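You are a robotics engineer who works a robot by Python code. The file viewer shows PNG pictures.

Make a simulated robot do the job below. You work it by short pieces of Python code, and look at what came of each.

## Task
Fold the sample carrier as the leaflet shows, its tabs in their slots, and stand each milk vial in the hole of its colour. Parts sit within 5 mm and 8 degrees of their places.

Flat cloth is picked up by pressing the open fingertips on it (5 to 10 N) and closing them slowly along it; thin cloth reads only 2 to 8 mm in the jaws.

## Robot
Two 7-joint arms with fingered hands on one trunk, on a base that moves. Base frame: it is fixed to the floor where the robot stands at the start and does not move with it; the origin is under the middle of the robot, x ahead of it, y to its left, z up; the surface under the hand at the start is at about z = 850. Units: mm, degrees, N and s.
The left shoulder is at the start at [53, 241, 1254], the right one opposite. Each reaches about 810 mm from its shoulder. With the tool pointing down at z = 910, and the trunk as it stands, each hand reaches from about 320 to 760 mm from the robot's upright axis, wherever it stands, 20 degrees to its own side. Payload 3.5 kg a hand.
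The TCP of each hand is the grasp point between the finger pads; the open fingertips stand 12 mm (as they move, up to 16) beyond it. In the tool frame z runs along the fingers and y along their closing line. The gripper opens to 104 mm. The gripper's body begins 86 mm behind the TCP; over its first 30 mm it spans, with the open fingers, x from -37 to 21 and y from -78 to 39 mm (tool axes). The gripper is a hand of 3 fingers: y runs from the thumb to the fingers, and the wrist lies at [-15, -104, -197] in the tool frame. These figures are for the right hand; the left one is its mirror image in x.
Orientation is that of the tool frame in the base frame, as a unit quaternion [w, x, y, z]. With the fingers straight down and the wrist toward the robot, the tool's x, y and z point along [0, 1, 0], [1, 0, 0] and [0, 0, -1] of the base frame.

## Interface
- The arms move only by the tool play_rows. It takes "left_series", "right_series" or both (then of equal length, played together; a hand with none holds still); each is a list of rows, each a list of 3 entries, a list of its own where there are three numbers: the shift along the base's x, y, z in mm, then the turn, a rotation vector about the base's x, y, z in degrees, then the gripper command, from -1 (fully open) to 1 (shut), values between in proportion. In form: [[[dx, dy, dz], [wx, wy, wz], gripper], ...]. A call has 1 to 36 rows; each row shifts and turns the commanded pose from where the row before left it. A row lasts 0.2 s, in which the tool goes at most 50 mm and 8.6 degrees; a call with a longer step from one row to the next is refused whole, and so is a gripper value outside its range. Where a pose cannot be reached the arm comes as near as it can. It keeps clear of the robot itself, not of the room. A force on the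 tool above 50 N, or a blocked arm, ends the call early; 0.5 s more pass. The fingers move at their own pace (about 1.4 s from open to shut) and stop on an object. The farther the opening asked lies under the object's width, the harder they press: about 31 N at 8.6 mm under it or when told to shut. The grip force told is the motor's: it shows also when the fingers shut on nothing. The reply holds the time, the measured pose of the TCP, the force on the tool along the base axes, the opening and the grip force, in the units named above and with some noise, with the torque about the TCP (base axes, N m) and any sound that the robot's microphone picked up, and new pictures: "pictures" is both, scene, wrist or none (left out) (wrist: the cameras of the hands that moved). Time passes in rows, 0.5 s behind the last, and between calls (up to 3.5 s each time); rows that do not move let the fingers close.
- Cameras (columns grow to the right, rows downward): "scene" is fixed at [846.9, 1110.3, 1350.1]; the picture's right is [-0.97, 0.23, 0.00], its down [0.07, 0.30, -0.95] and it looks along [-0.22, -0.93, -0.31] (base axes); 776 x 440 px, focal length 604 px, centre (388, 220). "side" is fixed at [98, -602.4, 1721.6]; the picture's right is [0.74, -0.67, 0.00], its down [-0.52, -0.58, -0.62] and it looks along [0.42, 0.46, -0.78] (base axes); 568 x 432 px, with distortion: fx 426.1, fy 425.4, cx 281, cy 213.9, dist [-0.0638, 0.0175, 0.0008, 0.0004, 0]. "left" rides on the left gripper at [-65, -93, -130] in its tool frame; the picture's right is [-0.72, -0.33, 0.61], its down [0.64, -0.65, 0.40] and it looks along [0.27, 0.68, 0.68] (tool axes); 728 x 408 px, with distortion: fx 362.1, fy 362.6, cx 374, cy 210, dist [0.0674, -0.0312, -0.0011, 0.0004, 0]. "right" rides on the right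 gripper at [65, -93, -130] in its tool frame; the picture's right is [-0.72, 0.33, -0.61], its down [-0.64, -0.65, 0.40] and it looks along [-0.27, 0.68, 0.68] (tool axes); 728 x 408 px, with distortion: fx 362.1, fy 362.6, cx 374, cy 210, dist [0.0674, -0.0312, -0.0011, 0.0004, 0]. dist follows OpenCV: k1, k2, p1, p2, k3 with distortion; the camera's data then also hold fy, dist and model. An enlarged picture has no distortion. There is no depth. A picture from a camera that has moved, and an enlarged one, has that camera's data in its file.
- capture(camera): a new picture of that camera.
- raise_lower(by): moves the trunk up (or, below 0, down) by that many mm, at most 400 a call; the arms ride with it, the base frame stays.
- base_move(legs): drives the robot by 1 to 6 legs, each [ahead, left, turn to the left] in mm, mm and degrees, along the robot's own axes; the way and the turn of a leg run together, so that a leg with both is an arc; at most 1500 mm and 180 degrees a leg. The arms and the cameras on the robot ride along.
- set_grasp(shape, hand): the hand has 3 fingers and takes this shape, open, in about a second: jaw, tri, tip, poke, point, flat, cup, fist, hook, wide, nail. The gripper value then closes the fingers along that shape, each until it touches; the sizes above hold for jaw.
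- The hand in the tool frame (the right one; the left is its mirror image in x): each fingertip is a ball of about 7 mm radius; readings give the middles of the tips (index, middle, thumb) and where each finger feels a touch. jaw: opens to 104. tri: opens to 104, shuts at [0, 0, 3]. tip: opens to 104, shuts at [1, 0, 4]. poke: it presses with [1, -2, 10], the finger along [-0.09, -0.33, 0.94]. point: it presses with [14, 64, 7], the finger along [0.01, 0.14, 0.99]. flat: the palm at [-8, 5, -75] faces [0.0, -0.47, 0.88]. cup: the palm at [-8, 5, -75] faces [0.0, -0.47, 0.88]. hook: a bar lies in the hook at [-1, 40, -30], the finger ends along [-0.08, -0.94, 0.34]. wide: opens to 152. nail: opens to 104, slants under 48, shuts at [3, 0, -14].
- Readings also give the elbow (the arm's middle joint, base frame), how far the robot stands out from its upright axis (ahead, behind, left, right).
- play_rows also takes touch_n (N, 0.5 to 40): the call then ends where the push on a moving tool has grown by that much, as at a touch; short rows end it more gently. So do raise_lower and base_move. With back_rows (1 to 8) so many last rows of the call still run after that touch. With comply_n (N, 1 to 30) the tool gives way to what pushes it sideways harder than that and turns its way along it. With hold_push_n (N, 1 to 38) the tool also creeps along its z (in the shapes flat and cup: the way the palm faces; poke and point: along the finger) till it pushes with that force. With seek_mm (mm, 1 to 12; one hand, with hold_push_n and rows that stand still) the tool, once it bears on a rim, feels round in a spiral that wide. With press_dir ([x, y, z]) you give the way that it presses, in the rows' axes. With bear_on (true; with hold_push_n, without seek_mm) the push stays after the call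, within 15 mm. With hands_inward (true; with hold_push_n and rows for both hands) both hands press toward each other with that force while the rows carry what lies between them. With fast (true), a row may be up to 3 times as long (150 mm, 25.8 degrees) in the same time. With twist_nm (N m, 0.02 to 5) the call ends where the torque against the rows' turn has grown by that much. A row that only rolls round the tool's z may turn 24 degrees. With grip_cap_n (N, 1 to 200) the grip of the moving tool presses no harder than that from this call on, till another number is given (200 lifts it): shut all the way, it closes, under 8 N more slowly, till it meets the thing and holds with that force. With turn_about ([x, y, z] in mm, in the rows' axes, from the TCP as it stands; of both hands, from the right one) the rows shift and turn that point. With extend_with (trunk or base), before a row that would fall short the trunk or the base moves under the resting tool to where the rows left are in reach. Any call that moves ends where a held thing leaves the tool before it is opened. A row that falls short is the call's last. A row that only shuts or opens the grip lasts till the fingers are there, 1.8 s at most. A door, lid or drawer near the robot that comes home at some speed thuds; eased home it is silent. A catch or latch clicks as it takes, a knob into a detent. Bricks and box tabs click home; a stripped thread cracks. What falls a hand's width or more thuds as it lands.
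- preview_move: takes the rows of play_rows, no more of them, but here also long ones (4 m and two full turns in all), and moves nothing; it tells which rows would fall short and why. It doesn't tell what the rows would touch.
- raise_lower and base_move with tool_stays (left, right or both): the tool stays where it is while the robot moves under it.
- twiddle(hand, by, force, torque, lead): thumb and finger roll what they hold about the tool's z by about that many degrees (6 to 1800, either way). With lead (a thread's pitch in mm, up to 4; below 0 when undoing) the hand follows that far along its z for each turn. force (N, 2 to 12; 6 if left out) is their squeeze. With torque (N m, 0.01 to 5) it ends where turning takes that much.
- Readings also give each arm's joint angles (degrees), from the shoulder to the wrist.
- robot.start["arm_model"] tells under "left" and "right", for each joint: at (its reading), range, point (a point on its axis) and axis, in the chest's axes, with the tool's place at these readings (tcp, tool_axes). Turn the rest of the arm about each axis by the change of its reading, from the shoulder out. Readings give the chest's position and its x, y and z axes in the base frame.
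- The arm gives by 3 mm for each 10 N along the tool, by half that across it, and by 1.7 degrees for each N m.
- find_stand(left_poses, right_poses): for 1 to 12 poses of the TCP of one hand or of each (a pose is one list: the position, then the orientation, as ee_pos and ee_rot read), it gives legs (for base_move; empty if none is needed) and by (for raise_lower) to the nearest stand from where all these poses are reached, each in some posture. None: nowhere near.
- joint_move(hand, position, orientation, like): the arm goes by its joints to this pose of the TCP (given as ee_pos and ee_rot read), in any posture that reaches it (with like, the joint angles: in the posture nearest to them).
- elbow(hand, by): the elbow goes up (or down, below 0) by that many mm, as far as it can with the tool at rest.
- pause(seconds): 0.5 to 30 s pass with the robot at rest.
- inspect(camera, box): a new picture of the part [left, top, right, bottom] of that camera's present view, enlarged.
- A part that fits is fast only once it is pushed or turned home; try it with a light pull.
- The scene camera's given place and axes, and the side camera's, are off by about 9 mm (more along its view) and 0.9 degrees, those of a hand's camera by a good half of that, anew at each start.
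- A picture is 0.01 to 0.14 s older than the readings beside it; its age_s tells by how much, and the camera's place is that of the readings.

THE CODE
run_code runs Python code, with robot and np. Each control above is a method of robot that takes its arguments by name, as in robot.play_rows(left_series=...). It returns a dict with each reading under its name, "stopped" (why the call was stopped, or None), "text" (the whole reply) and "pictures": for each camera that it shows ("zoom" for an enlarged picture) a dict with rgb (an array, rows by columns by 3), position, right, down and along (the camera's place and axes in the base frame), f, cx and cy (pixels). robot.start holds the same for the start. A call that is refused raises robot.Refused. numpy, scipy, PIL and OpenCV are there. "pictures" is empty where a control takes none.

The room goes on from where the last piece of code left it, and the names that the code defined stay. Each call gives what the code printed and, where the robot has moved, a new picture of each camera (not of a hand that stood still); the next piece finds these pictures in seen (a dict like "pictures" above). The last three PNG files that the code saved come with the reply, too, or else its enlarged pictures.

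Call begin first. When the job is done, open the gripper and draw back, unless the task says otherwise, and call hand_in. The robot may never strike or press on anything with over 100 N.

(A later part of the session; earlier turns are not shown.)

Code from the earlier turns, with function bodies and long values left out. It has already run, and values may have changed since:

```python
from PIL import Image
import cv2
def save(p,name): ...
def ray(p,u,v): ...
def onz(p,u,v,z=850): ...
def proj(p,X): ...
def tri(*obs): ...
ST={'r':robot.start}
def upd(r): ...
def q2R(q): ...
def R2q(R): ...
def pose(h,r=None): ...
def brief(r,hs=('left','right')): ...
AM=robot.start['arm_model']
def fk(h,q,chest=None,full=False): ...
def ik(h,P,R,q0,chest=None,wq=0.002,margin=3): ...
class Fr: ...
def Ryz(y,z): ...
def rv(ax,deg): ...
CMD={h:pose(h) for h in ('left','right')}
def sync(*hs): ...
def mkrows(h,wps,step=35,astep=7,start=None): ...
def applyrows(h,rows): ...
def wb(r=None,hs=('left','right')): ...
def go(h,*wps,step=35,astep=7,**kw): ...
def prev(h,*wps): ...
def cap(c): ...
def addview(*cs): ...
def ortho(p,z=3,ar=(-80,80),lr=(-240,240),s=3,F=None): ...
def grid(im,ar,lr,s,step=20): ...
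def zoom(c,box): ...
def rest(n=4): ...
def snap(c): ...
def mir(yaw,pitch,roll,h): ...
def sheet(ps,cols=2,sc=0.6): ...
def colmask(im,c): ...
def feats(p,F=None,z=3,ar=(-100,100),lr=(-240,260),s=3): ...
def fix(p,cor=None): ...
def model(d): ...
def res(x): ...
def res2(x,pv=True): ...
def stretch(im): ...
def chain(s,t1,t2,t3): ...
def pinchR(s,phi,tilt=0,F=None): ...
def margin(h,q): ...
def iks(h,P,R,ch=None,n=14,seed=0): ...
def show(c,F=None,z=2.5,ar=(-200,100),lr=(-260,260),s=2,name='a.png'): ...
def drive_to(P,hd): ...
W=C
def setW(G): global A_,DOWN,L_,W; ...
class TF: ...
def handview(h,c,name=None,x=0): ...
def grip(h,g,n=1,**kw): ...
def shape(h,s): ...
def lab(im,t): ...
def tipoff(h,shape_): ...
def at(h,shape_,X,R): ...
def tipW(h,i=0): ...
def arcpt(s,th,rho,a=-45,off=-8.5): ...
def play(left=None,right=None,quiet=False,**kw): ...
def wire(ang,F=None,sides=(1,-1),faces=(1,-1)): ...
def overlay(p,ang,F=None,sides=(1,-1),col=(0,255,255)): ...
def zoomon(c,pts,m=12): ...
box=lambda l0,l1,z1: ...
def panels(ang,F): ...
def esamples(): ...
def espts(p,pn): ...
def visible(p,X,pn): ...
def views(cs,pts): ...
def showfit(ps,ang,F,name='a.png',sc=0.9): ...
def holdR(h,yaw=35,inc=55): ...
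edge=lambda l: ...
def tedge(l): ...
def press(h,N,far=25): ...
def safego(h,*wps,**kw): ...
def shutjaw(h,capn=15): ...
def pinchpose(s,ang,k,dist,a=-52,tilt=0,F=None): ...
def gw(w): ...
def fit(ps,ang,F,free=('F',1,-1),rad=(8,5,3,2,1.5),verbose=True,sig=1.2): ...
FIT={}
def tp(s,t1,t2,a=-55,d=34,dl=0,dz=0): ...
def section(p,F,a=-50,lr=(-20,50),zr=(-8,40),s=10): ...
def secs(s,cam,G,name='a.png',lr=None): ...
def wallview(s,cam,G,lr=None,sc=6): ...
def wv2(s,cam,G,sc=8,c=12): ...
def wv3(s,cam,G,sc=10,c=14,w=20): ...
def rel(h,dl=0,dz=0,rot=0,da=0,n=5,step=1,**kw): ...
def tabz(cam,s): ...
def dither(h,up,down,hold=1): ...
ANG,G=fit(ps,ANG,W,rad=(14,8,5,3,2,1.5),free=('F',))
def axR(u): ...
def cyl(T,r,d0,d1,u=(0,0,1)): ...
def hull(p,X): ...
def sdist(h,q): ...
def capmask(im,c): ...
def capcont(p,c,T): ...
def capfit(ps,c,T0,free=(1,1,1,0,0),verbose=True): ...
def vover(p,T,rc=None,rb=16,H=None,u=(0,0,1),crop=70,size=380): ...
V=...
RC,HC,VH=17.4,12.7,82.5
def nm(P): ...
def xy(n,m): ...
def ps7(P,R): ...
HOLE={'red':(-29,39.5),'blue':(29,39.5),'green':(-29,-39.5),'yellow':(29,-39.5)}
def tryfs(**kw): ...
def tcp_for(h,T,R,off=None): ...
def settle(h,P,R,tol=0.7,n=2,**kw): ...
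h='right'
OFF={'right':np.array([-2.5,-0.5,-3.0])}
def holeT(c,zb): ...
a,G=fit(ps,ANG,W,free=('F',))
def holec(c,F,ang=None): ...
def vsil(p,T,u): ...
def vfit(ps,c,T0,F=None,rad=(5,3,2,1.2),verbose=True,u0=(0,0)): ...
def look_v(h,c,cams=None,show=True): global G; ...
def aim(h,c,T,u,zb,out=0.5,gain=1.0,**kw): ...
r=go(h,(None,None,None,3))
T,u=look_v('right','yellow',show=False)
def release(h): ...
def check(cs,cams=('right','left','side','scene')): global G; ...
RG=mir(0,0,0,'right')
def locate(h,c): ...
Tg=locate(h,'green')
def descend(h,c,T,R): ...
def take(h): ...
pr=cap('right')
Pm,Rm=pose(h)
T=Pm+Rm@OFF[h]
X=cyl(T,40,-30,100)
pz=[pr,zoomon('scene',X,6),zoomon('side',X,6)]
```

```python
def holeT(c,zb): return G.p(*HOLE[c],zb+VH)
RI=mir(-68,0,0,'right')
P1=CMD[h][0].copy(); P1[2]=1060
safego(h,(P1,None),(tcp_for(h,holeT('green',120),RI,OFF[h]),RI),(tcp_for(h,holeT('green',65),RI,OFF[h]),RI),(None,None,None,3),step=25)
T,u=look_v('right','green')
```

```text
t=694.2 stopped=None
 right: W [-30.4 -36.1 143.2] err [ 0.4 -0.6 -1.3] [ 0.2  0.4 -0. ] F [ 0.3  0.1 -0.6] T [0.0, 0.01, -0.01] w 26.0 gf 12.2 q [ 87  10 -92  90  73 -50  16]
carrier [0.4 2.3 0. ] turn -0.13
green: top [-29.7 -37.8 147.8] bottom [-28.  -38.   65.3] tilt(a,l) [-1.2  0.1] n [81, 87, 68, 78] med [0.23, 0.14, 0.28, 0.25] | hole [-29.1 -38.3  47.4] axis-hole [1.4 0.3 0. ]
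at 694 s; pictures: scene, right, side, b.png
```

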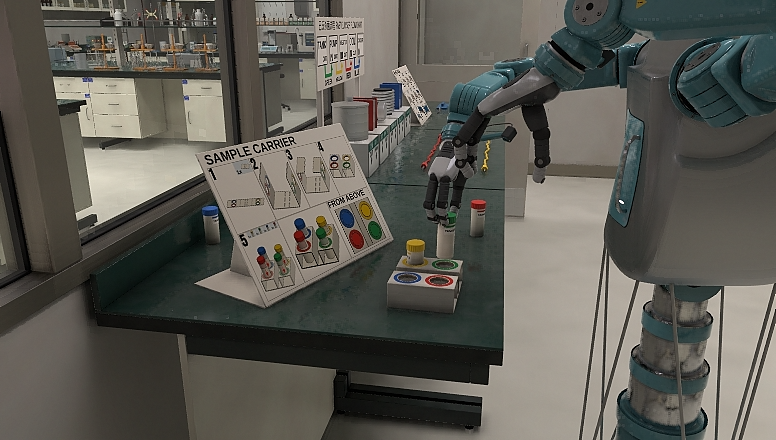

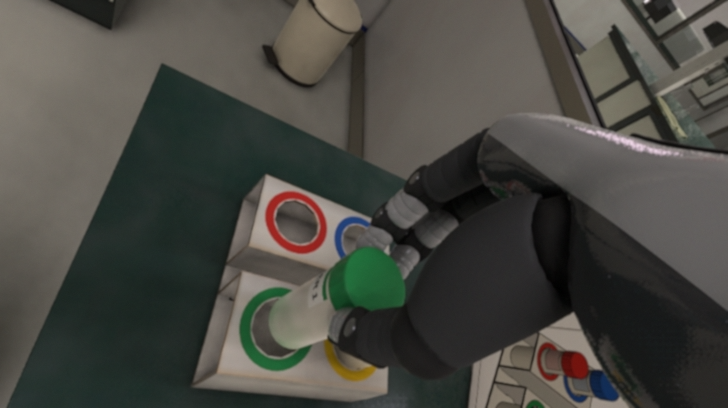

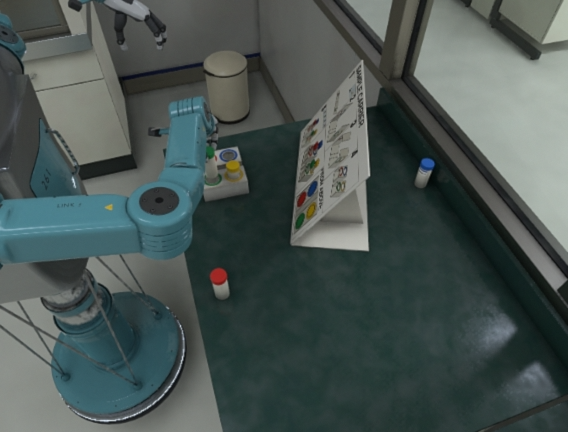

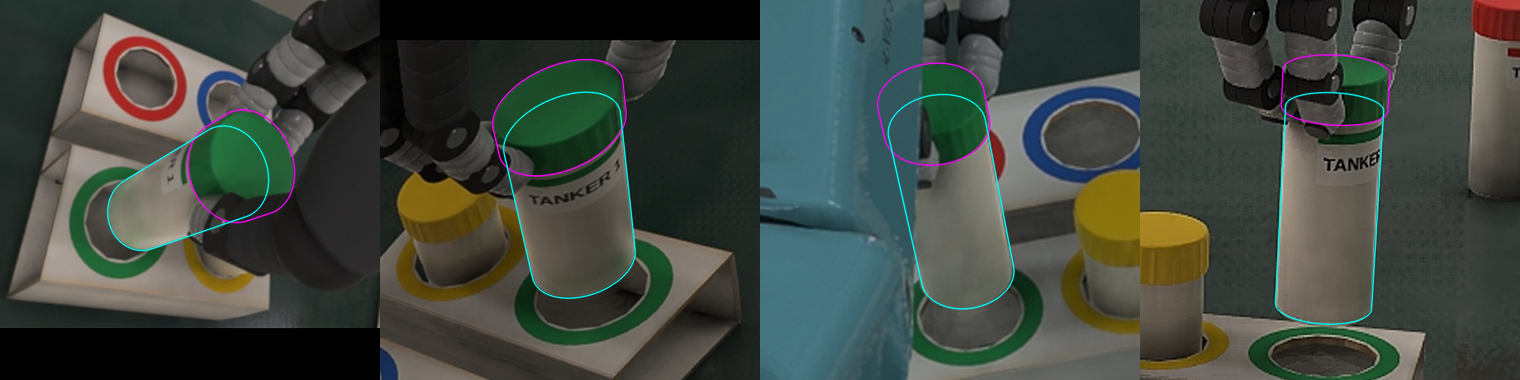

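```python
def plumb(h,c,T,u,zb,out=0.4,**kw):
    Q=axR(u).T; Pm,Rm=pose(h); T2=Pm+Q@(T-Pm)
    hc=holec(c,G); s=1 if c in('red','blue') else -1
    e=hc+s*out*G.v(0,1,0)-T2; e[2]=G.o[2]+zb+VH-T2[2]
    return go(h,(CMD[h][0]+e,Q@CMD[h][1]),(None,None,None,3),**kw)
def off_hole(c,T,u):
    hc=holec(c,G); return np.linalg.norm(T-u*(T[2]-hc[2])/u[2]-hc)
def insert(h,c,T,u,cams=None):
    r=plumb(h,c,T,u,53,step=4,touch_n=2.5)
    T,u=look_v(h,c,cams)
    if off_hole(c,T,u)>1.3:
        aim(h,c,T,u,52,out=0.3,gain=0.8,step=2,touch_n=2,quiet=True); T,u=look_v(h,c,cams)
    if off_hole(c,T,u)>2.2: raise RuntimeError('off hole')
    r=aim(h,c,T,u,36,out=0.3,gain=0.8,step=2,touch_n=2)
    if r['stopped']: look_v(h,c,cams); raise RuntimeError('touch at rim')
    r=go(h,(CMD[h][0]-[0,0,25],None),(None,None,None,3),step=3,touch_n=2)
    return look_v(h,c,cams)
def seat(h,c,T,u,cams=None):
    r=aim(h,c,T,u,7,out=1.0,gain=0.8,step=1.2,touch_n=2,quiet=True)
    if not r['stopped']: r=go(h,(CMD[h][0]-[0,0,8],None),step=0.8,touch_n=1.8)
    r=go(h,(None,None,None,3)); print(r[h+'_mean force'])
    return look_v(h,c,cams)
T,u=insert('right','green',T,u)
```

```text
t=695.8 stopped=None
 right: W [-29.3 -37.6 132.2] err [ 1.  -1.1  0. ] [-0.2  0.2  0. ] F [ 0.4  0.2 -0.6] T [-0.0, 0.01, 0.03] w 26.0 gf 12.1 q [ 86  10 -93  89  73 -50  15]
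carrier [-0.1  2.1  0. ] turn -0.06
green: top [-29.3 -39.2 136.4] bottom [-28.9 -39.7  53.9] tilt(a,l) [-0.3  0.3] n [79, 88, 66, 81] med [0.21, 0.23, 0.37, 0.28] | hole [-29.  -38.3  47.4] axis-hole [ 0.1 -1.3  0. ]
carrier [0.2 2.  0. ] turn -0.11
green: top [-30.1 -38.4 133.5] bottom [-30.8 -38.2  51. ] tilt(a,l) [ 0.4 -0.1] n [81, 83, 53, 74] med [0.35, 0.21, 0.32, 0.3] | hole [-29.1 -38.3  47.4] axis-hole [-1.8  0.1  0. ]
t=699.4 stopped=None
 right: W [-30.4 -36.3 115. ] err [-1.5 -0.3 -0.3] [-0.2  0.2  0. ] F [ 0.2 -0.4 -0.5] T [0.01, 0.0, 0.0] w 26.1 gf 11.8 q [ 84  10 -94  88  71 -48  14]
t=702.0 stopped=None
 right: W [-29.9 -36.3  89.5] err [-0.9 -0.3 -0.8] [-0.2  0.2  0. ] F [ 0.1  0.  -0.1] T [0.04, 0.02, 0.0] w 26.1 gf 11.8 q [ 81   9 -95  86  70 -46  14]
carrier [-0.   2.4  0. ] turn -0.09
green: top [-28.6 -39.1  92.7] bottom [-32.3 -37.   10.3] tilt(a,l) [ 2.6 -1.5] n [33, 45, 17, 28] med [0.35, 0.17, 0.34, 0.31] | hole [-29.  -38.3  47.4] axis-hole [-1.6  0.4  0. ]
at 702 s; pictures: scene, right, side, b.png
```

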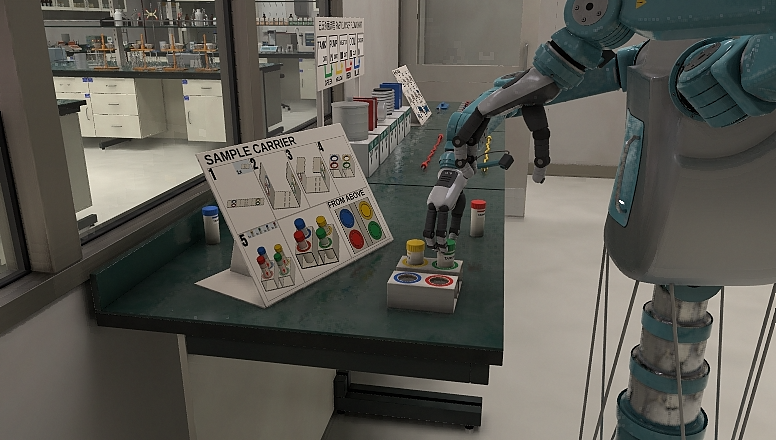

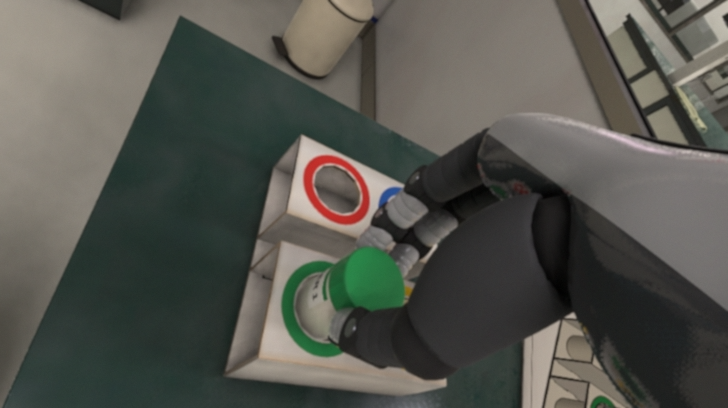

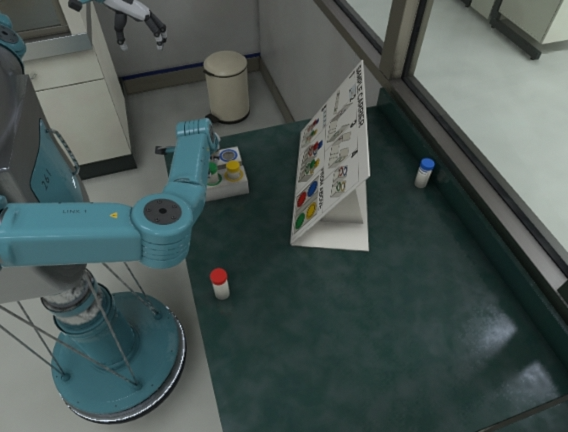

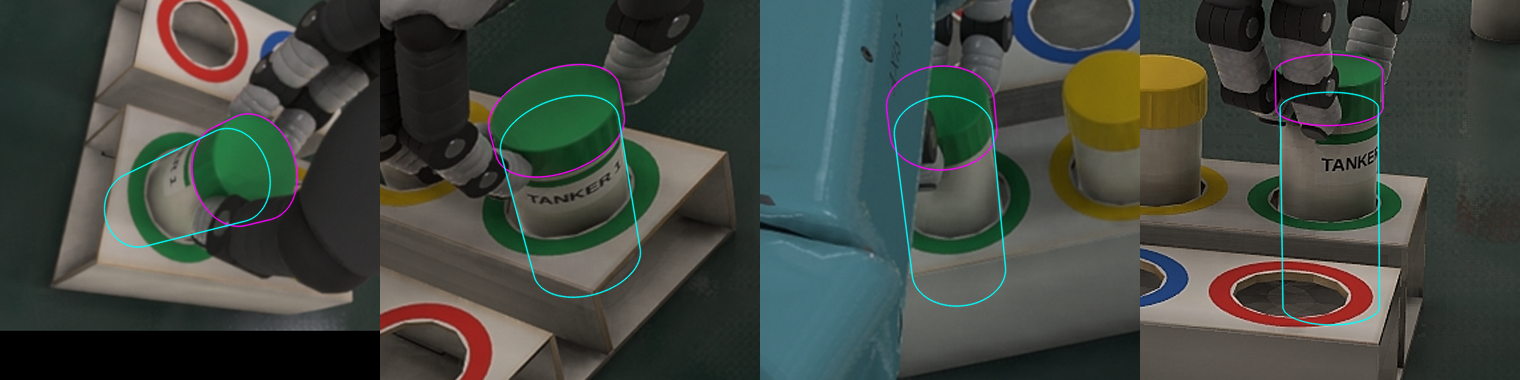

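```python
def flat(T,u,d=22): 
    Q=T-u*d; return Q+[0,0,d],np.array([0,0,1.])
T,u=seat('right','green',*flat(T,u))
```

```text
>> ["stopped in row 7 (right hand): the force on the tool changed by as much as was asked; the commanded pose now lies on the row's line, as far along as the tool got"]
t=705.3 stopped=stopped in row 7 (right hand): the force on the tool changed by as much as was asked; the commanded pose now lies on the row's line, as far along as the tool got
 right: W [-29.  -36.7  82.4] err [0. 0. 0.] [0. 0. 0.] F [-0.4 -0.1  0.2] T [0.02, -0.01, -0.02] w 25.7 gf 11.7 q [ 80   9 -95  85  69 -46  13]
t=706.0 stopped=None
 right: W [-28.9 -36.6  82.4] err [0.1 0.  0. ] [0. 0. 0.] F [ 0.4 -0.3  0.3] T [-0.0, -0.01, 0.01] w 25.7 gf 12.1 q [ 80   9 -95  85  69 -46  13]
[-0.02, -0.2, 0.64]
carrier [0.3 2.2 0. ] turn -0.09
green: top [-28.1 -39.8  86.3] bottom [-34.3 -38.4   4.1] tilt(a,l) [ 4.2 -1. ] n [31, 39, 15, 26] med [0.31, 0.21, 0.21, 0.32] | hole [-29.1 -38.3  47.4] axis-hole [-2.  -0.8  0. ]
at 706 s; pictures: scene, right, side, b.png
```

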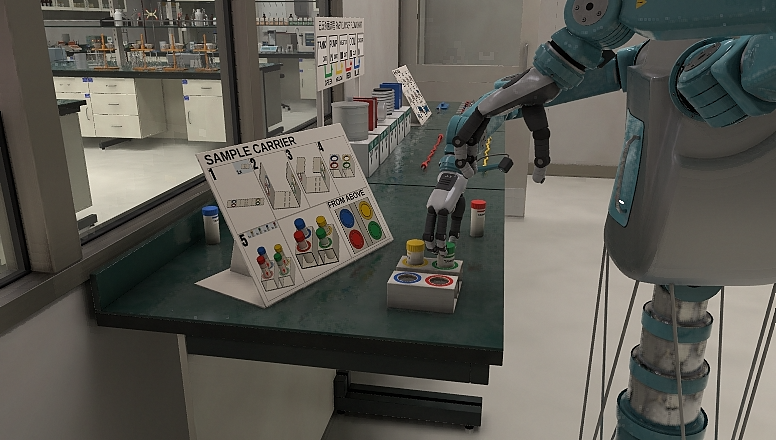

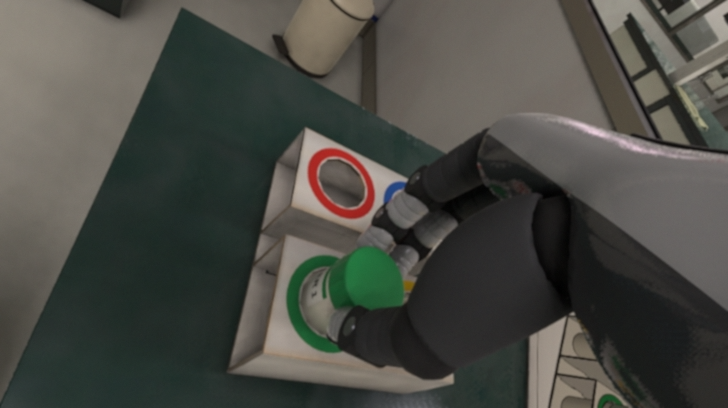

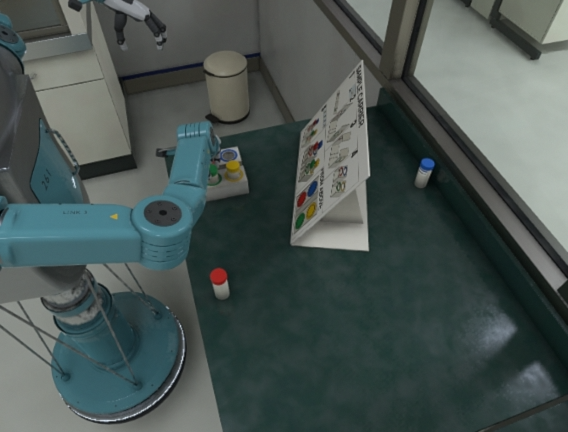

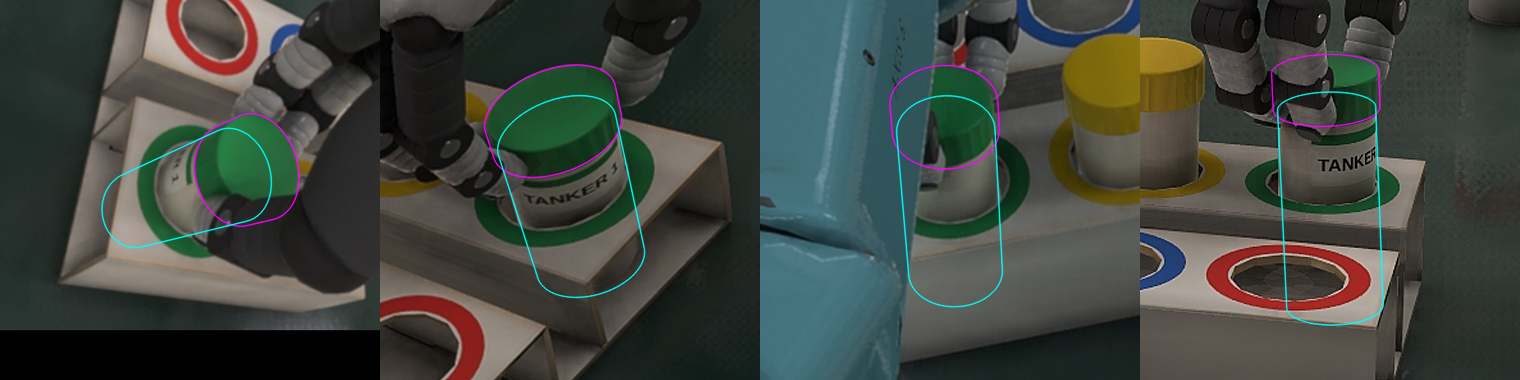

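```python
release(h)
check(['yellow','green'])
RR=mir(-25,0,0,'right')
safego(h,(V['red']+[0,0,110],RR,gw(70)),(V['red']+[0,0,45],RR),(None,None,None,3))
Tr=locate(h,'red')
```

```text
[[5.3, 33.8, 4.1], [-11.7, 33.4, 3.6], [0.3, -35.3, 3.0]]
t=711.4 stopped=None
 right: W [-30.1 -37.1 174.8] err [-1.1 -0.4 -1.6] [ 0.1  0.  -0. ] F [ 0.9 -0.   0.3] T [-0.01, -0.0, -0.03] w 53.3 gf 0.1 q [ 88  10 -88  91  76 -55  15]
carrier [0.2 2.1 0. ] turn -0.12
yellow: top [ 29.  -39.9  86.6] bottom [ 29.1 -40.    4.1] tilt(a,l) [-0.1  0.1] n [17, 49, 48, 52] med [0.12, 0.14, 0.29, 0.2] | hole [ 29.  -38.3  47.4] axis-hole [ 0.  -1.6  0. ]
green: top [-30.3 -39.2  86.7] bottom [-30.3 -39.7   4.2] tilt(a,l) [0.1 0.3] n [35, 43, 46, 46] med [0.59, 0.34, 0.44, 0.14] | hole [-29.  -38.3  47.4] axis-hole [-1.2 -1.1  0. ]
t=714.5 stopped=None
 right: W [ -64.  -356.   125.4] err [ 0.5 -1.9 -2.1] [ 0.3 -0.2 -0.2] F [-0.4 -0.5  0. ] T [-0.02, -0.01, 0.03] w 70.3 gf 0.0 q [ 80  68 -92 132  47 -55  50]
red top [ 311.3 -175.   934. ] r 17.4 h 12.7 views ['right'] med [0.18]
cap top in tool [ 1.4  2.  42.9]
at 715 s; pictures: scene, right, side, a.png
```

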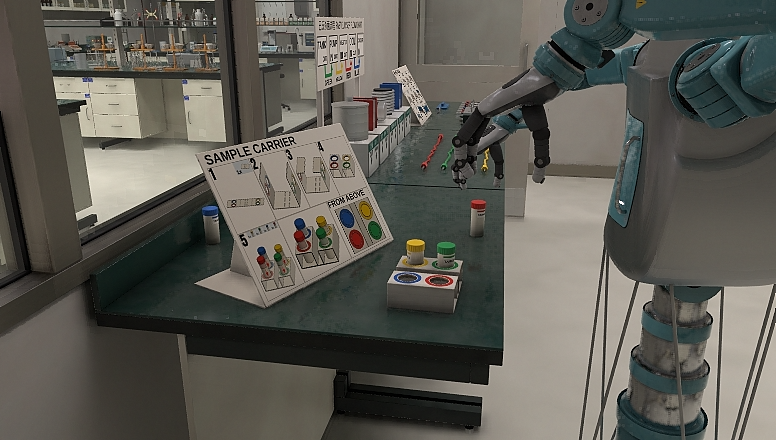

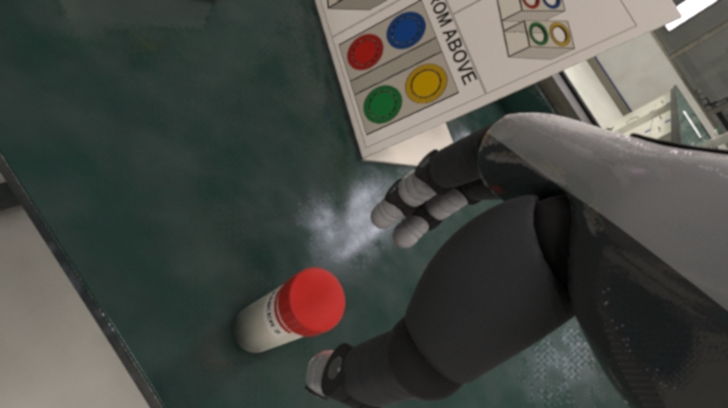

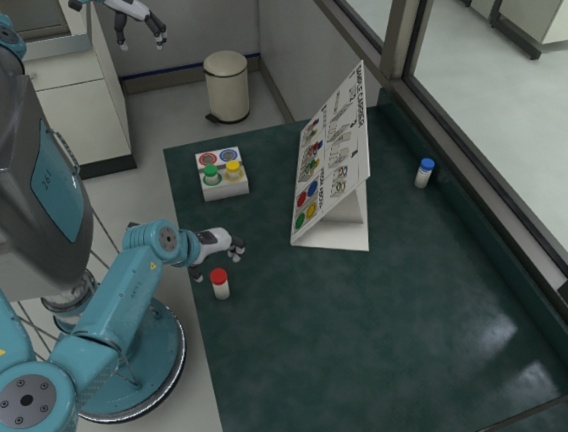

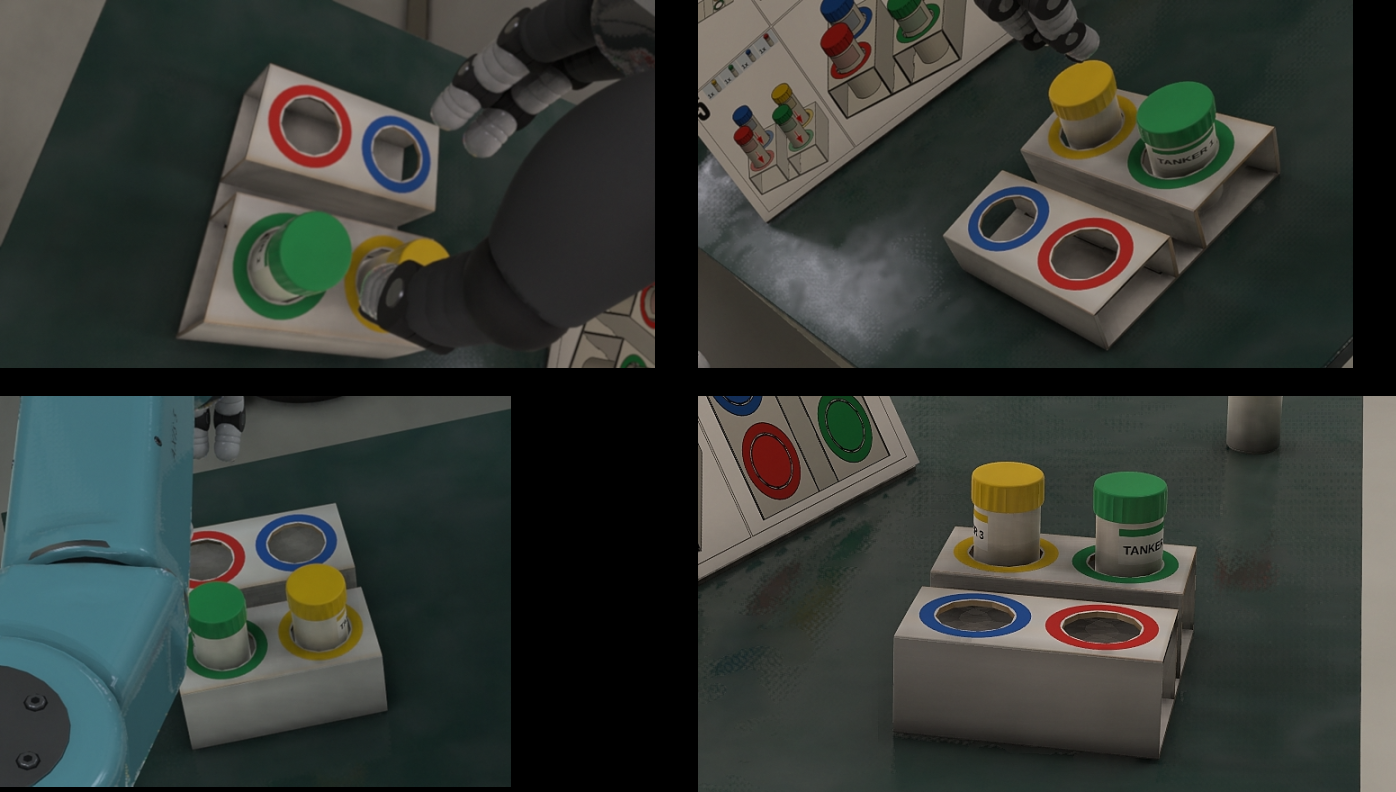

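```python
descend(h,'red',Tr,RR); take(h)
RI=mir(-62,0,0,'right')
P1=CMD[h][0].copy(); P1[2]=1060
safego(h,(P1,None),(tcp_for(h,holeT('red',125),RI,OFF[h]),RI),(tcp_for(h,holeT('red',65),RI,OFF[h]),RI),(None,None,None,3),step=25)
T,u=look_v('right','red')
```

```text
t=718.1 stopped=None
 right: W [ -63.6 -352.1   78.9] err [-0.4 -0.4 -1.2] [ 0.2 -0.2 -0.2] F [-0.1 -0.4  0.3] T [-0.04, 0.03, 0.01] w 55.8 gf 0.0 q [ 75  65 -96 128  37 -51  55]
red top [ 309.5 -175.3  934. ] r 17.4 h 12.7 views ['right'] med [0.23]
cap top in tool [-2.2 -1.5 -3.6]
residual [-1.6 -0.2  0.6]
t=722.7 stopped=None
 right: W [ -65.2 -353.3   81. ] err [-0.8 -0.9  0.4] [ 0.2 -0.2 -0.2] F [-0.1  0.6  0.4] T [0.01, 0.02, -0.02] w 28.2 gf 12.0 q [ 75  66 -96 128  37 -51  55]
[[5.7, 19.7, 4.0], [-10.9, 20.1, 4.6], [0.1, -22.0, 2.2]] [[3.7, 15.4, 3.6], [-9.2, 14.7, 3.2], [-1.1, -16.3, 3.6]]
t=724.2 stopped=None
 right: W [ -66.2 -352.9  100.7] err [-1.9 -0.5  0.1] [ 0.2 -0.2 -0.2] F [-0.8  0.2  0.4] T [-0.01, -0.02, -0.01] w 28.1 gf 11.6 q [ 77  67 -95 130  41 -53  53]
[-0.04, -0.09, -0.87]
t=729.7 stopped=None
 right: W [-32.4  43.2 145.5] err [-1.7 -0.1  1. ] [ 0.1  0.2 -0.1] F [-0.8  0.2 -0.6] T [0.0, 0.0, 0.01] w 27.3 gf 11.5 q [ 85  -5 -91  77  66 -53  25]
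carrier [0.4 2.8 0. ] turn -0.07
red: top [-30.1  40.6 148.1] bottom [-31.9  40.5  65.6] tilt(a,l) [1.2 0.1] n [32, 99, 87, 86] med [0.49, 0.15, 0.22, 0.21] | hole [-29.   38.7  47.4] axis-hole [-3.3  1.8  0. ]
at 730 s; pictures: scene, right, side, b.png
```

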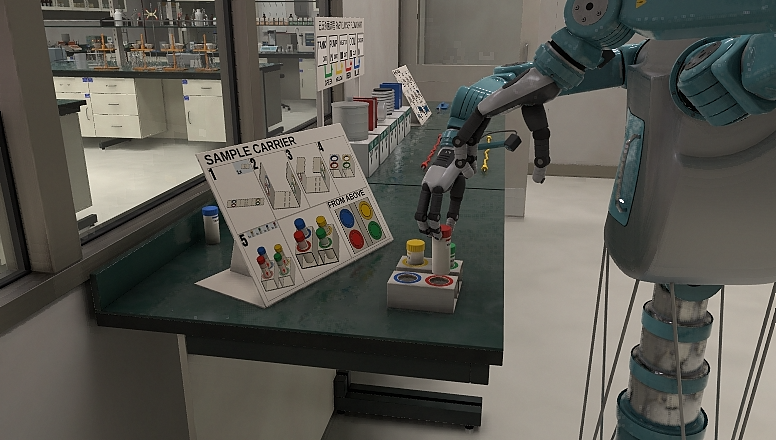

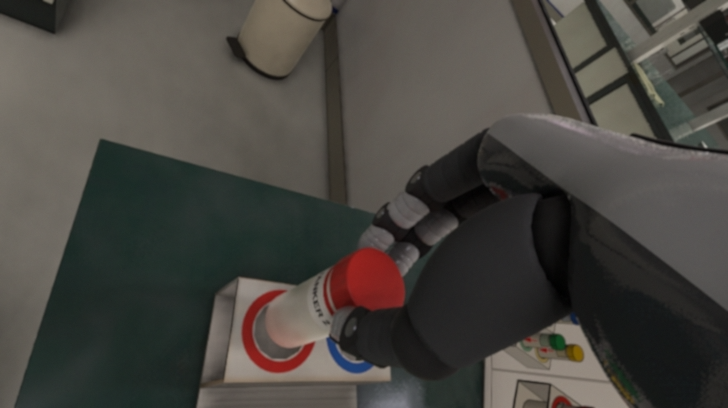

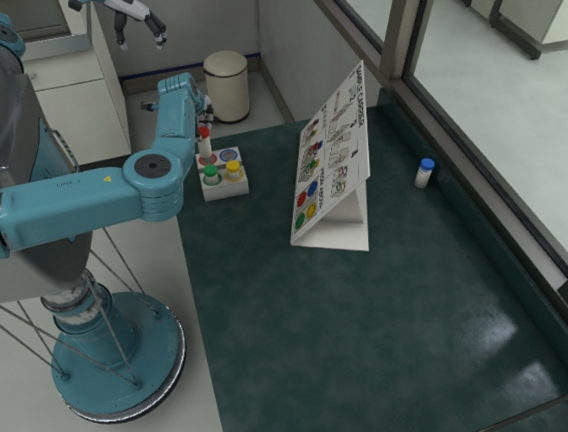

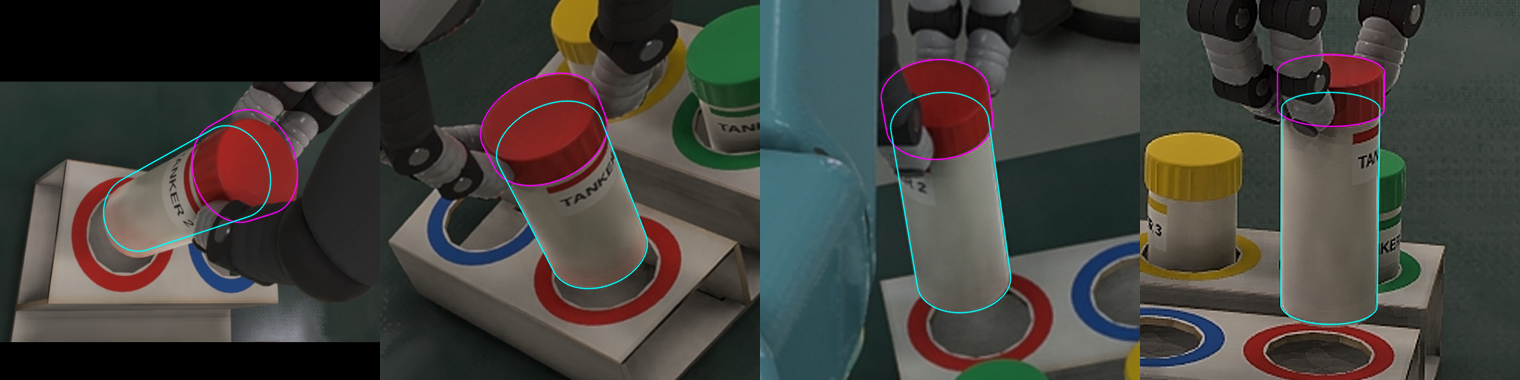

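```python
C3=('left','side','scene')
T,u=look_v('right','red',C3)
T,u=insert('right','red',T,u,C3)
```

```text
carrier [0.2 2.3 0. ] turn -0.09
red: top [-30.2  40.7 148.1] bottom [-31.9  40.5  65.6] tilt(a,l) [1.2 0.1] n [98, 87, 86] med [0.14, 0.23, 0.19] | hole [-29.1  38.7  47.4] axis-hole [-3.2  1.8  0. ]
t=731.3 stopped=None
 right: W [-30.   41.8 131.6] err [-0.5  0.  -0.3] [ 0.3  0.3 -0.1] F [-0.1  0.  -1. ] T [0.01, -0.0, 0.03] w 27.3 gf 12.0 q [ 84  -5 -92  77  64 -51  26]
carrier [0.1 2.3 0. ] turn -0.09
red: top [-28.9  39.4 135.4] bottom [-29.1  39.7  52.9] tilt(a,l) [ 0.1 -0.2] n [96, 84, 84] med [0.19, 0.25, 0.24] | hole [-29.1  38.7  47.4] axis-hole [-0.  1.  0.]
t=733.9 stopped=None
 right: W [-30.4  39.5 116. ] err [-0.9 -1.7  1. ] [ 0.3  0.3 -0.1] F [-0.4  0.4 -0.8] T [-0.0, 0.01, 0.0] w 27.3 gf 11.8 q [ 81  -4 -92  77  61 -52  25]
t=736.5 stopped=None
 right: W [-30.8  41.5  90. ] err [-1.3  0.3  0. ] [ 0.3  0.3 -0.1] F [-0.6  0.   0.1] T [0.0, -0.03, 0.02] w 27.3 gf 12.0 q [ 78  -5 -93  75  59 -49  25]
carrier [0.2 2.4 0. ] turn -0.06
red: top [-29.1  38.3  93.2] bottom [-29.2  38.3  10.7] tilt(a,l) [0. 0.] n [49, 39, 39] med [0.32, 0.15, 0.2] | hole [-29.   38.7  47.4] axis-hole [-0.1 -0.4  0. ]
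at 737 s; pictures: scene, right, side, b.png
```

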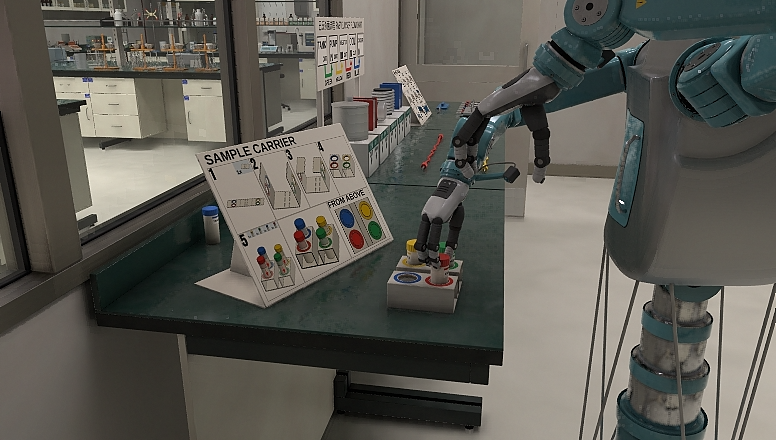

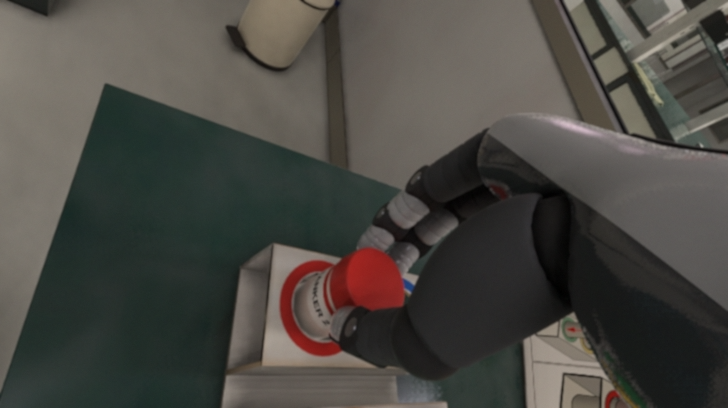

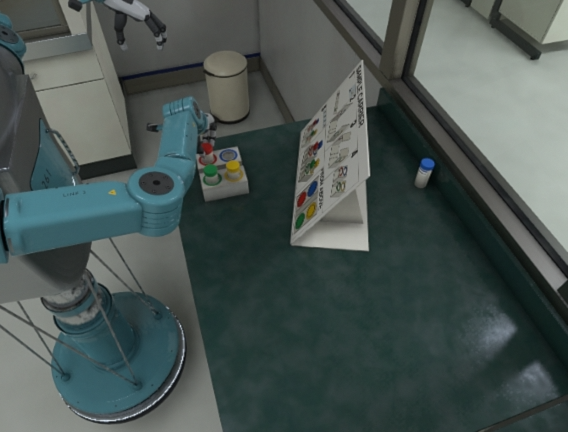

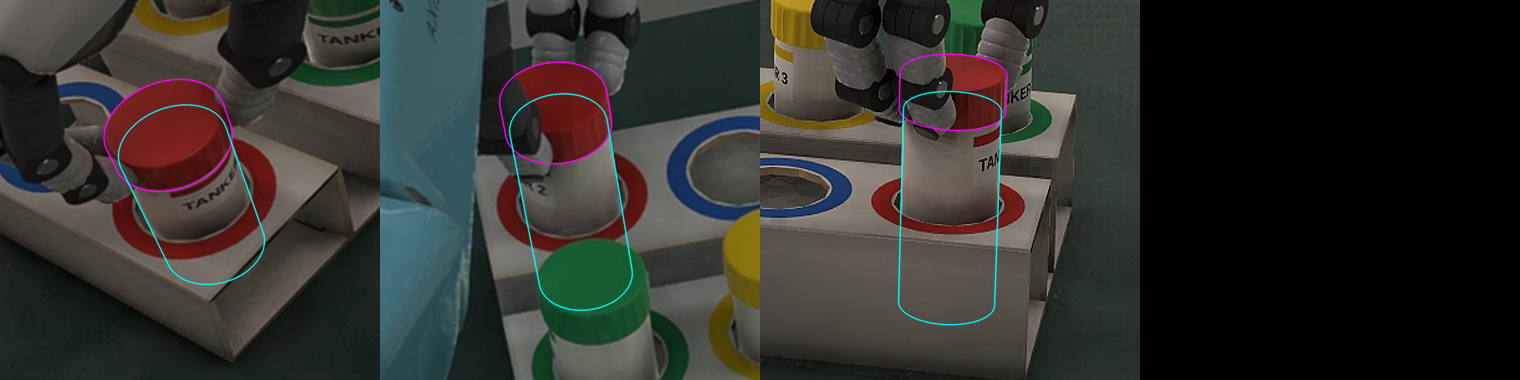

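```python
T,u=seat('right','red',*flat(T,u),C3)
if G.inv(T)[2]<88 and ST['r']['right_mean force'][2]>-0.2:
    release(h)
    safego(h,(W.p(-90,-300,260),mir(-25,0,0,'right')))
    check(['yellow','green','red'],C3)
```

```text
>> ["stopped in row 7 (right hand): the force on the tool changed by as much as was asked; the commanded pose now lies on the row's line, as far along as the tool got"]
t=740.0 stopped=stopped in row 7 (right hand): the force on the tool changed by as much as was asked; the commanded pose now lies on the row's line, as far along as the tool got
 right: W [-30.9  41.6  82.7] err [0. 0. 0.] [0. 0. 0.] F [-0.1  0.2  0.2] T [0.01, 0.0, -0.02] w 27.4 gf 12.1 q [ 78  -5 -93  74  58 -49  25]
t=740.7 stopped=None
 right: W [-30.8  41.5  82.7] err [ 0.  -0.1  0. ] [0. 0. 0.] F [-0.7  0.2  0.7] T [-0.04, -0.01, 0.01] w 27.4 gf 11.9 q [ 78  -5 -93  74  58 -49  25]
[0.22, -0.05, 0.34]
carrier [0.3 2.2 0. ] turn -0.08
red: top [-29.5  39.5  86.6] bottom [-29.2  38.8   4.1] tilt(a,l) [-0.2  0.5] n [42, 33, 33] med [0.32, 0.16, 0.14] | hole [-29.   38.7  47.4] axis-hole [-0.3  0.5  0. ]
[[6.2, 34.1, 3.7], [-11.0, 34.0, 4.2], [0.0, -35.7, 2.5]]
t=745.7 stopped=None
 right: W [-30.5  41.5 178.2] err [ 0.4 -0.   1.5] [0. 0. 0.] F [-0.1  0.9 -0.4] T [-0.0, -0.01, 0.02] w 53.2 gf 0.1 q [ 86  -4 -86  80  65 -58  25]
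t=748.4 stopped=None
 right: W [ -90.9 -301.1  261.7] err [-0.9 -1.1  1.7] [-0.  -0.4 -0.2] F [ 0.6 -0.3  0.2] T [-0.03, 0.01, 0.02] w 53.2 gf 0.1 q [ 93  59 -75 140  68 -78  57]
carrier [0.4 3.6 0. ] turn -0.05
yellow: top [ 28.9 -39.9  86.7] bottom [ 29.3 -40.5   4.2] tilt(a,l) [-0.3  0.4] n [49, 48, 52] med [0.15, 0.28, 0.16] | hole [ 29.  -38.3  47.4] axis-hole [ 0.  -1.8  0. ]
green: top [-30.3 -39.2  86.6] bottom [-30.7 -39.4   4.1] tilt(a,l) [0.3 0.1] n [42, 30, 43] med [0.21, 0.34, 0.15] | hole [-29.  -38.3  47.4] axis-hole [-1.4 -1.   0. ]
red: top [-29.8  39.6  86.8] bottom [-29.6  38.6   4.3] tilt(a,l) [-0.1  0.7] n [45, 50, 52] med [0.27, 0.11, 0.16] | hole [-29.   38.7  47.4] axis-hole [-0.7  0.4  0. ]
at 748 s; pictures: scene, right, side, b.png, a.png
```

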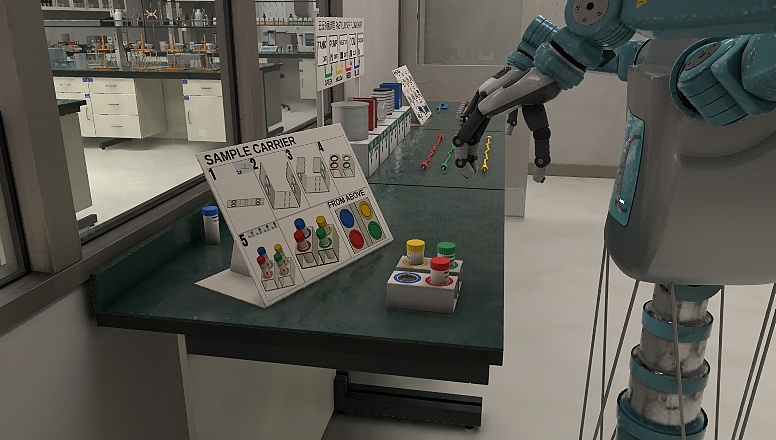

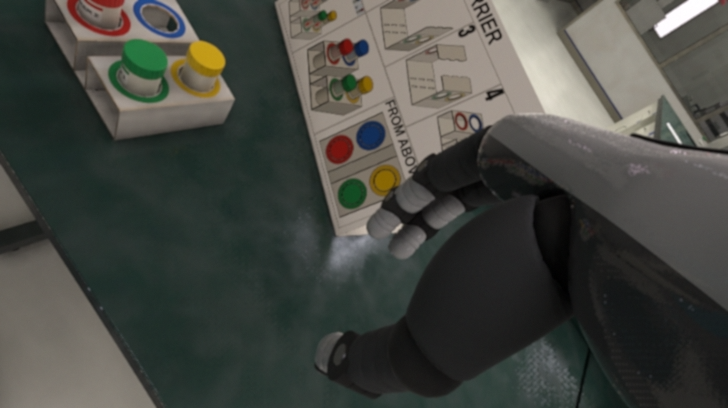

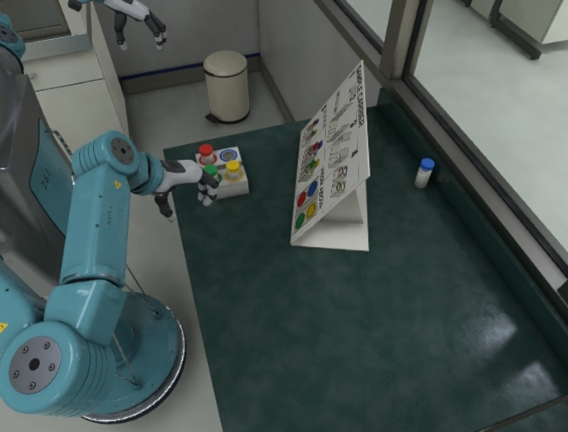

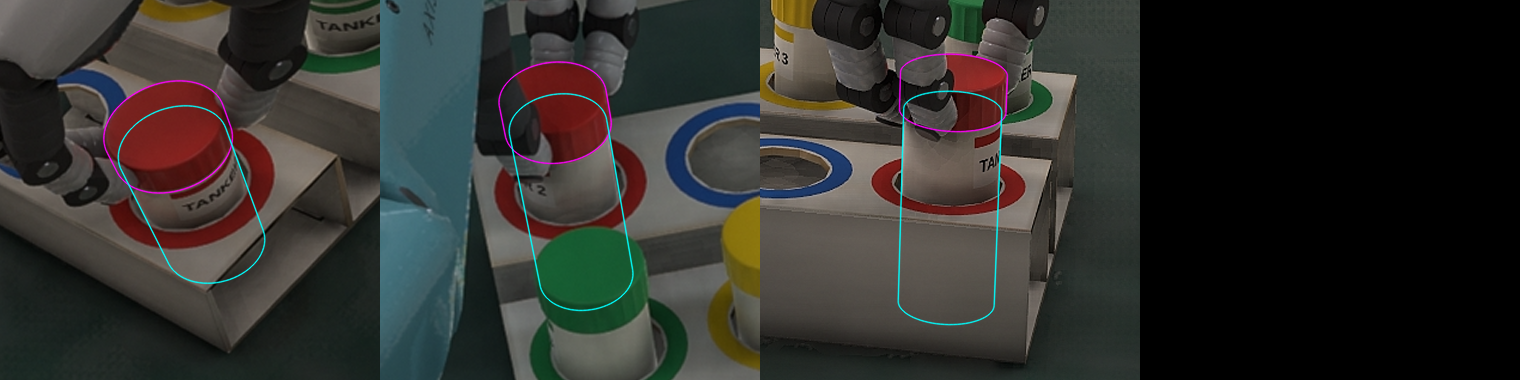

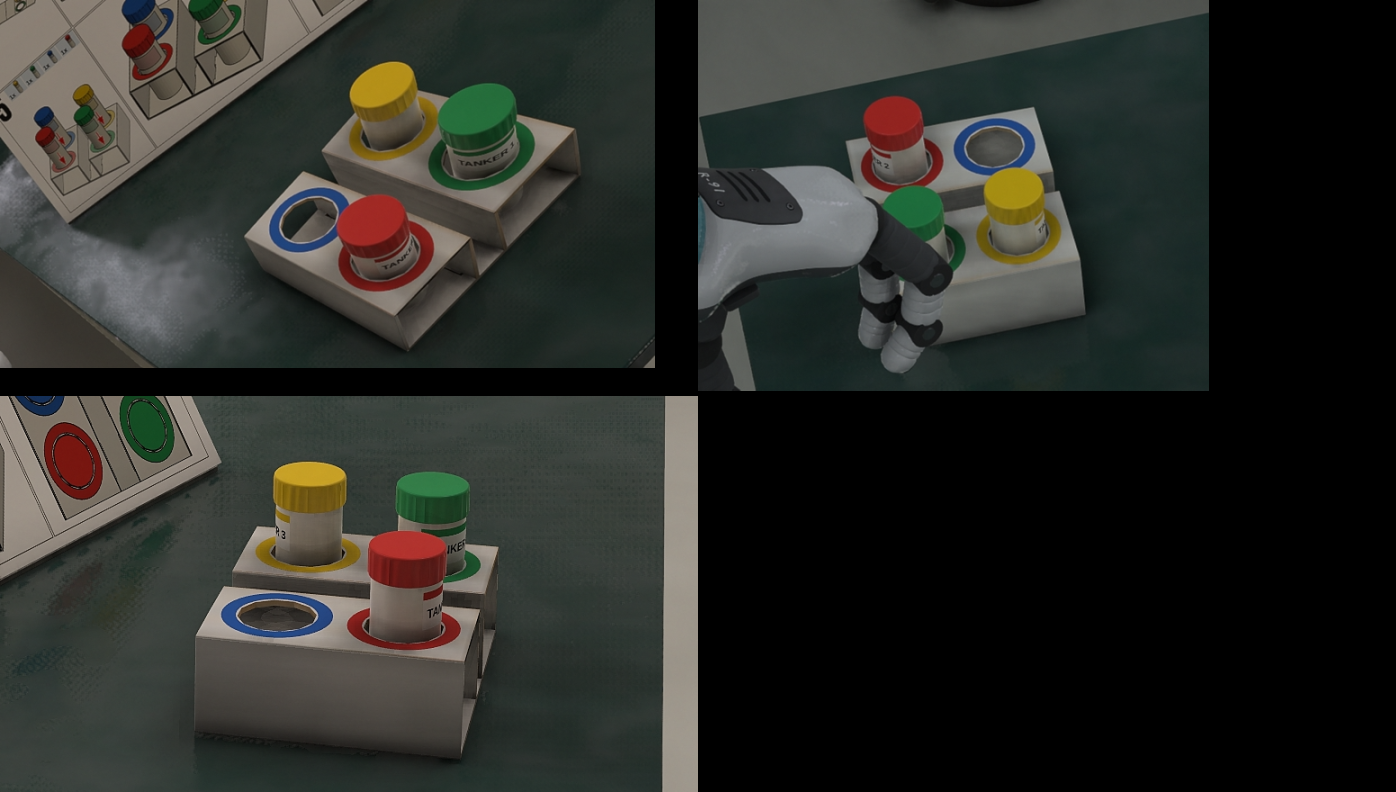

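```python
pa=zoom('side',[280,0,568,220]); pb=zoom('scene',[0,60,400,400])
def gridpx(p,step=50):
    im=p['rgb'].copy()
    for x in range(0,im.shape[1],step): cv2.line(im,(x,0),(x,6),(255,255,0),1); cv2.putText(im,str(x),(x+2,16),0,0.35,(255,255,0),1)
    for y in range(0,im.shape[0],step): cv2.line(im,(0,y),(6,y),(255,255,0),1); cv2.putText(im,str(y),(8,y+4),0,0.35,(255,255,0),1)
    return im
def X3(n,m,z): return np.r_[xy(n,m),z]
def drawl(p,lines,k=2):
    p=fix(p); im=cv2.resize(p['rgb'],None,fx=k,fy=k,interpolation=cv2.INTER_CUBIC)
    for a,b,col in lines:
        pts=np.linspace(a,b,20); pts=pts[((pts-p['position'])@p['along'])>30]
        if len(pts)>1: cv2.polylines(im,[np.round((proj(p,pts)*k-0.5)*8).astype(np.int32)],False,col,1,cv2.LINE_AA,3)
    return im
LF=np.array([[819,98,851.5],[517,-184,851.5],[622,-291,1125],[927,-5,1121.]])
lines=[(LF[i],LF[(i+1)%4],(255,0,255)) for i in range(4)]
lines+=[(X3(1000,-400,851.5),X3(1000,486,851.5),(0,255,255)),(X3(291,486,851.5),X3(1000,486,851.5),(0,255,255)),(X3(1000,486,851.5),X3(1000,486,951.5),(0,255,255))]
lines+=[(X3(1050,-400,z),X3(1050,900,z),(255,255,0)) for z in (950,)]
Image.fromarray(drawl(pa,lines)).save('a.png'); Image.fromarray(drawl(pb,lines)).save('b.png')
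print(pa['rgb'].shape,pb['rgb'].shape)
for hh in ('left','right'):
    print(AM[hh]['range']); _,_,pts=fk(hh,ST['r'][hh+'_joint angles'],full=True); print([round(float(np.linalg.norm(pts[i+1]-pts[i]))) for i in range(6)],np.round(pts))
```

```text
(434, 568, 3) (440, 776, 3)
[[-66.0, 170.0], [-23.0, 147.0], [-147.0, 147.0], [2.0, 144.0], [-164.0, 164.0], [-115.0, 115.0], [-172.0, 172.0]]
[67, 91, 213, 94, 189, 55] [[ 159.  333. 1260.]
 [ 190.  393. 1260.]
 [ 201.  478. 1289.]
 [ 253.  671. 1362.]
 [ 326.  612. 1364.]
 [ 432.  456. 1347.]
 [ 459.  437. 1303.]]
[[-66.0, 170.0], [-23.0, 147.0], [-147.0, 147.0], [2.0, 144.0], [-164.0, 164.0], [-115.0, 115.0], [-172.0, 172.0]]
[67, 91, 213, 94, 189, 55] [[   2.   24. 1260.]
 [ -28.  -36. 1260.]
 [ -21. -126. 1259.]
 [  22. -335. 1262.]
 [  95. -280. 1281.]
 [ 203. -127. 1310.]
 [ 236. -128. 1267.]]
at 748 s; pictures: a.png, b.png
```

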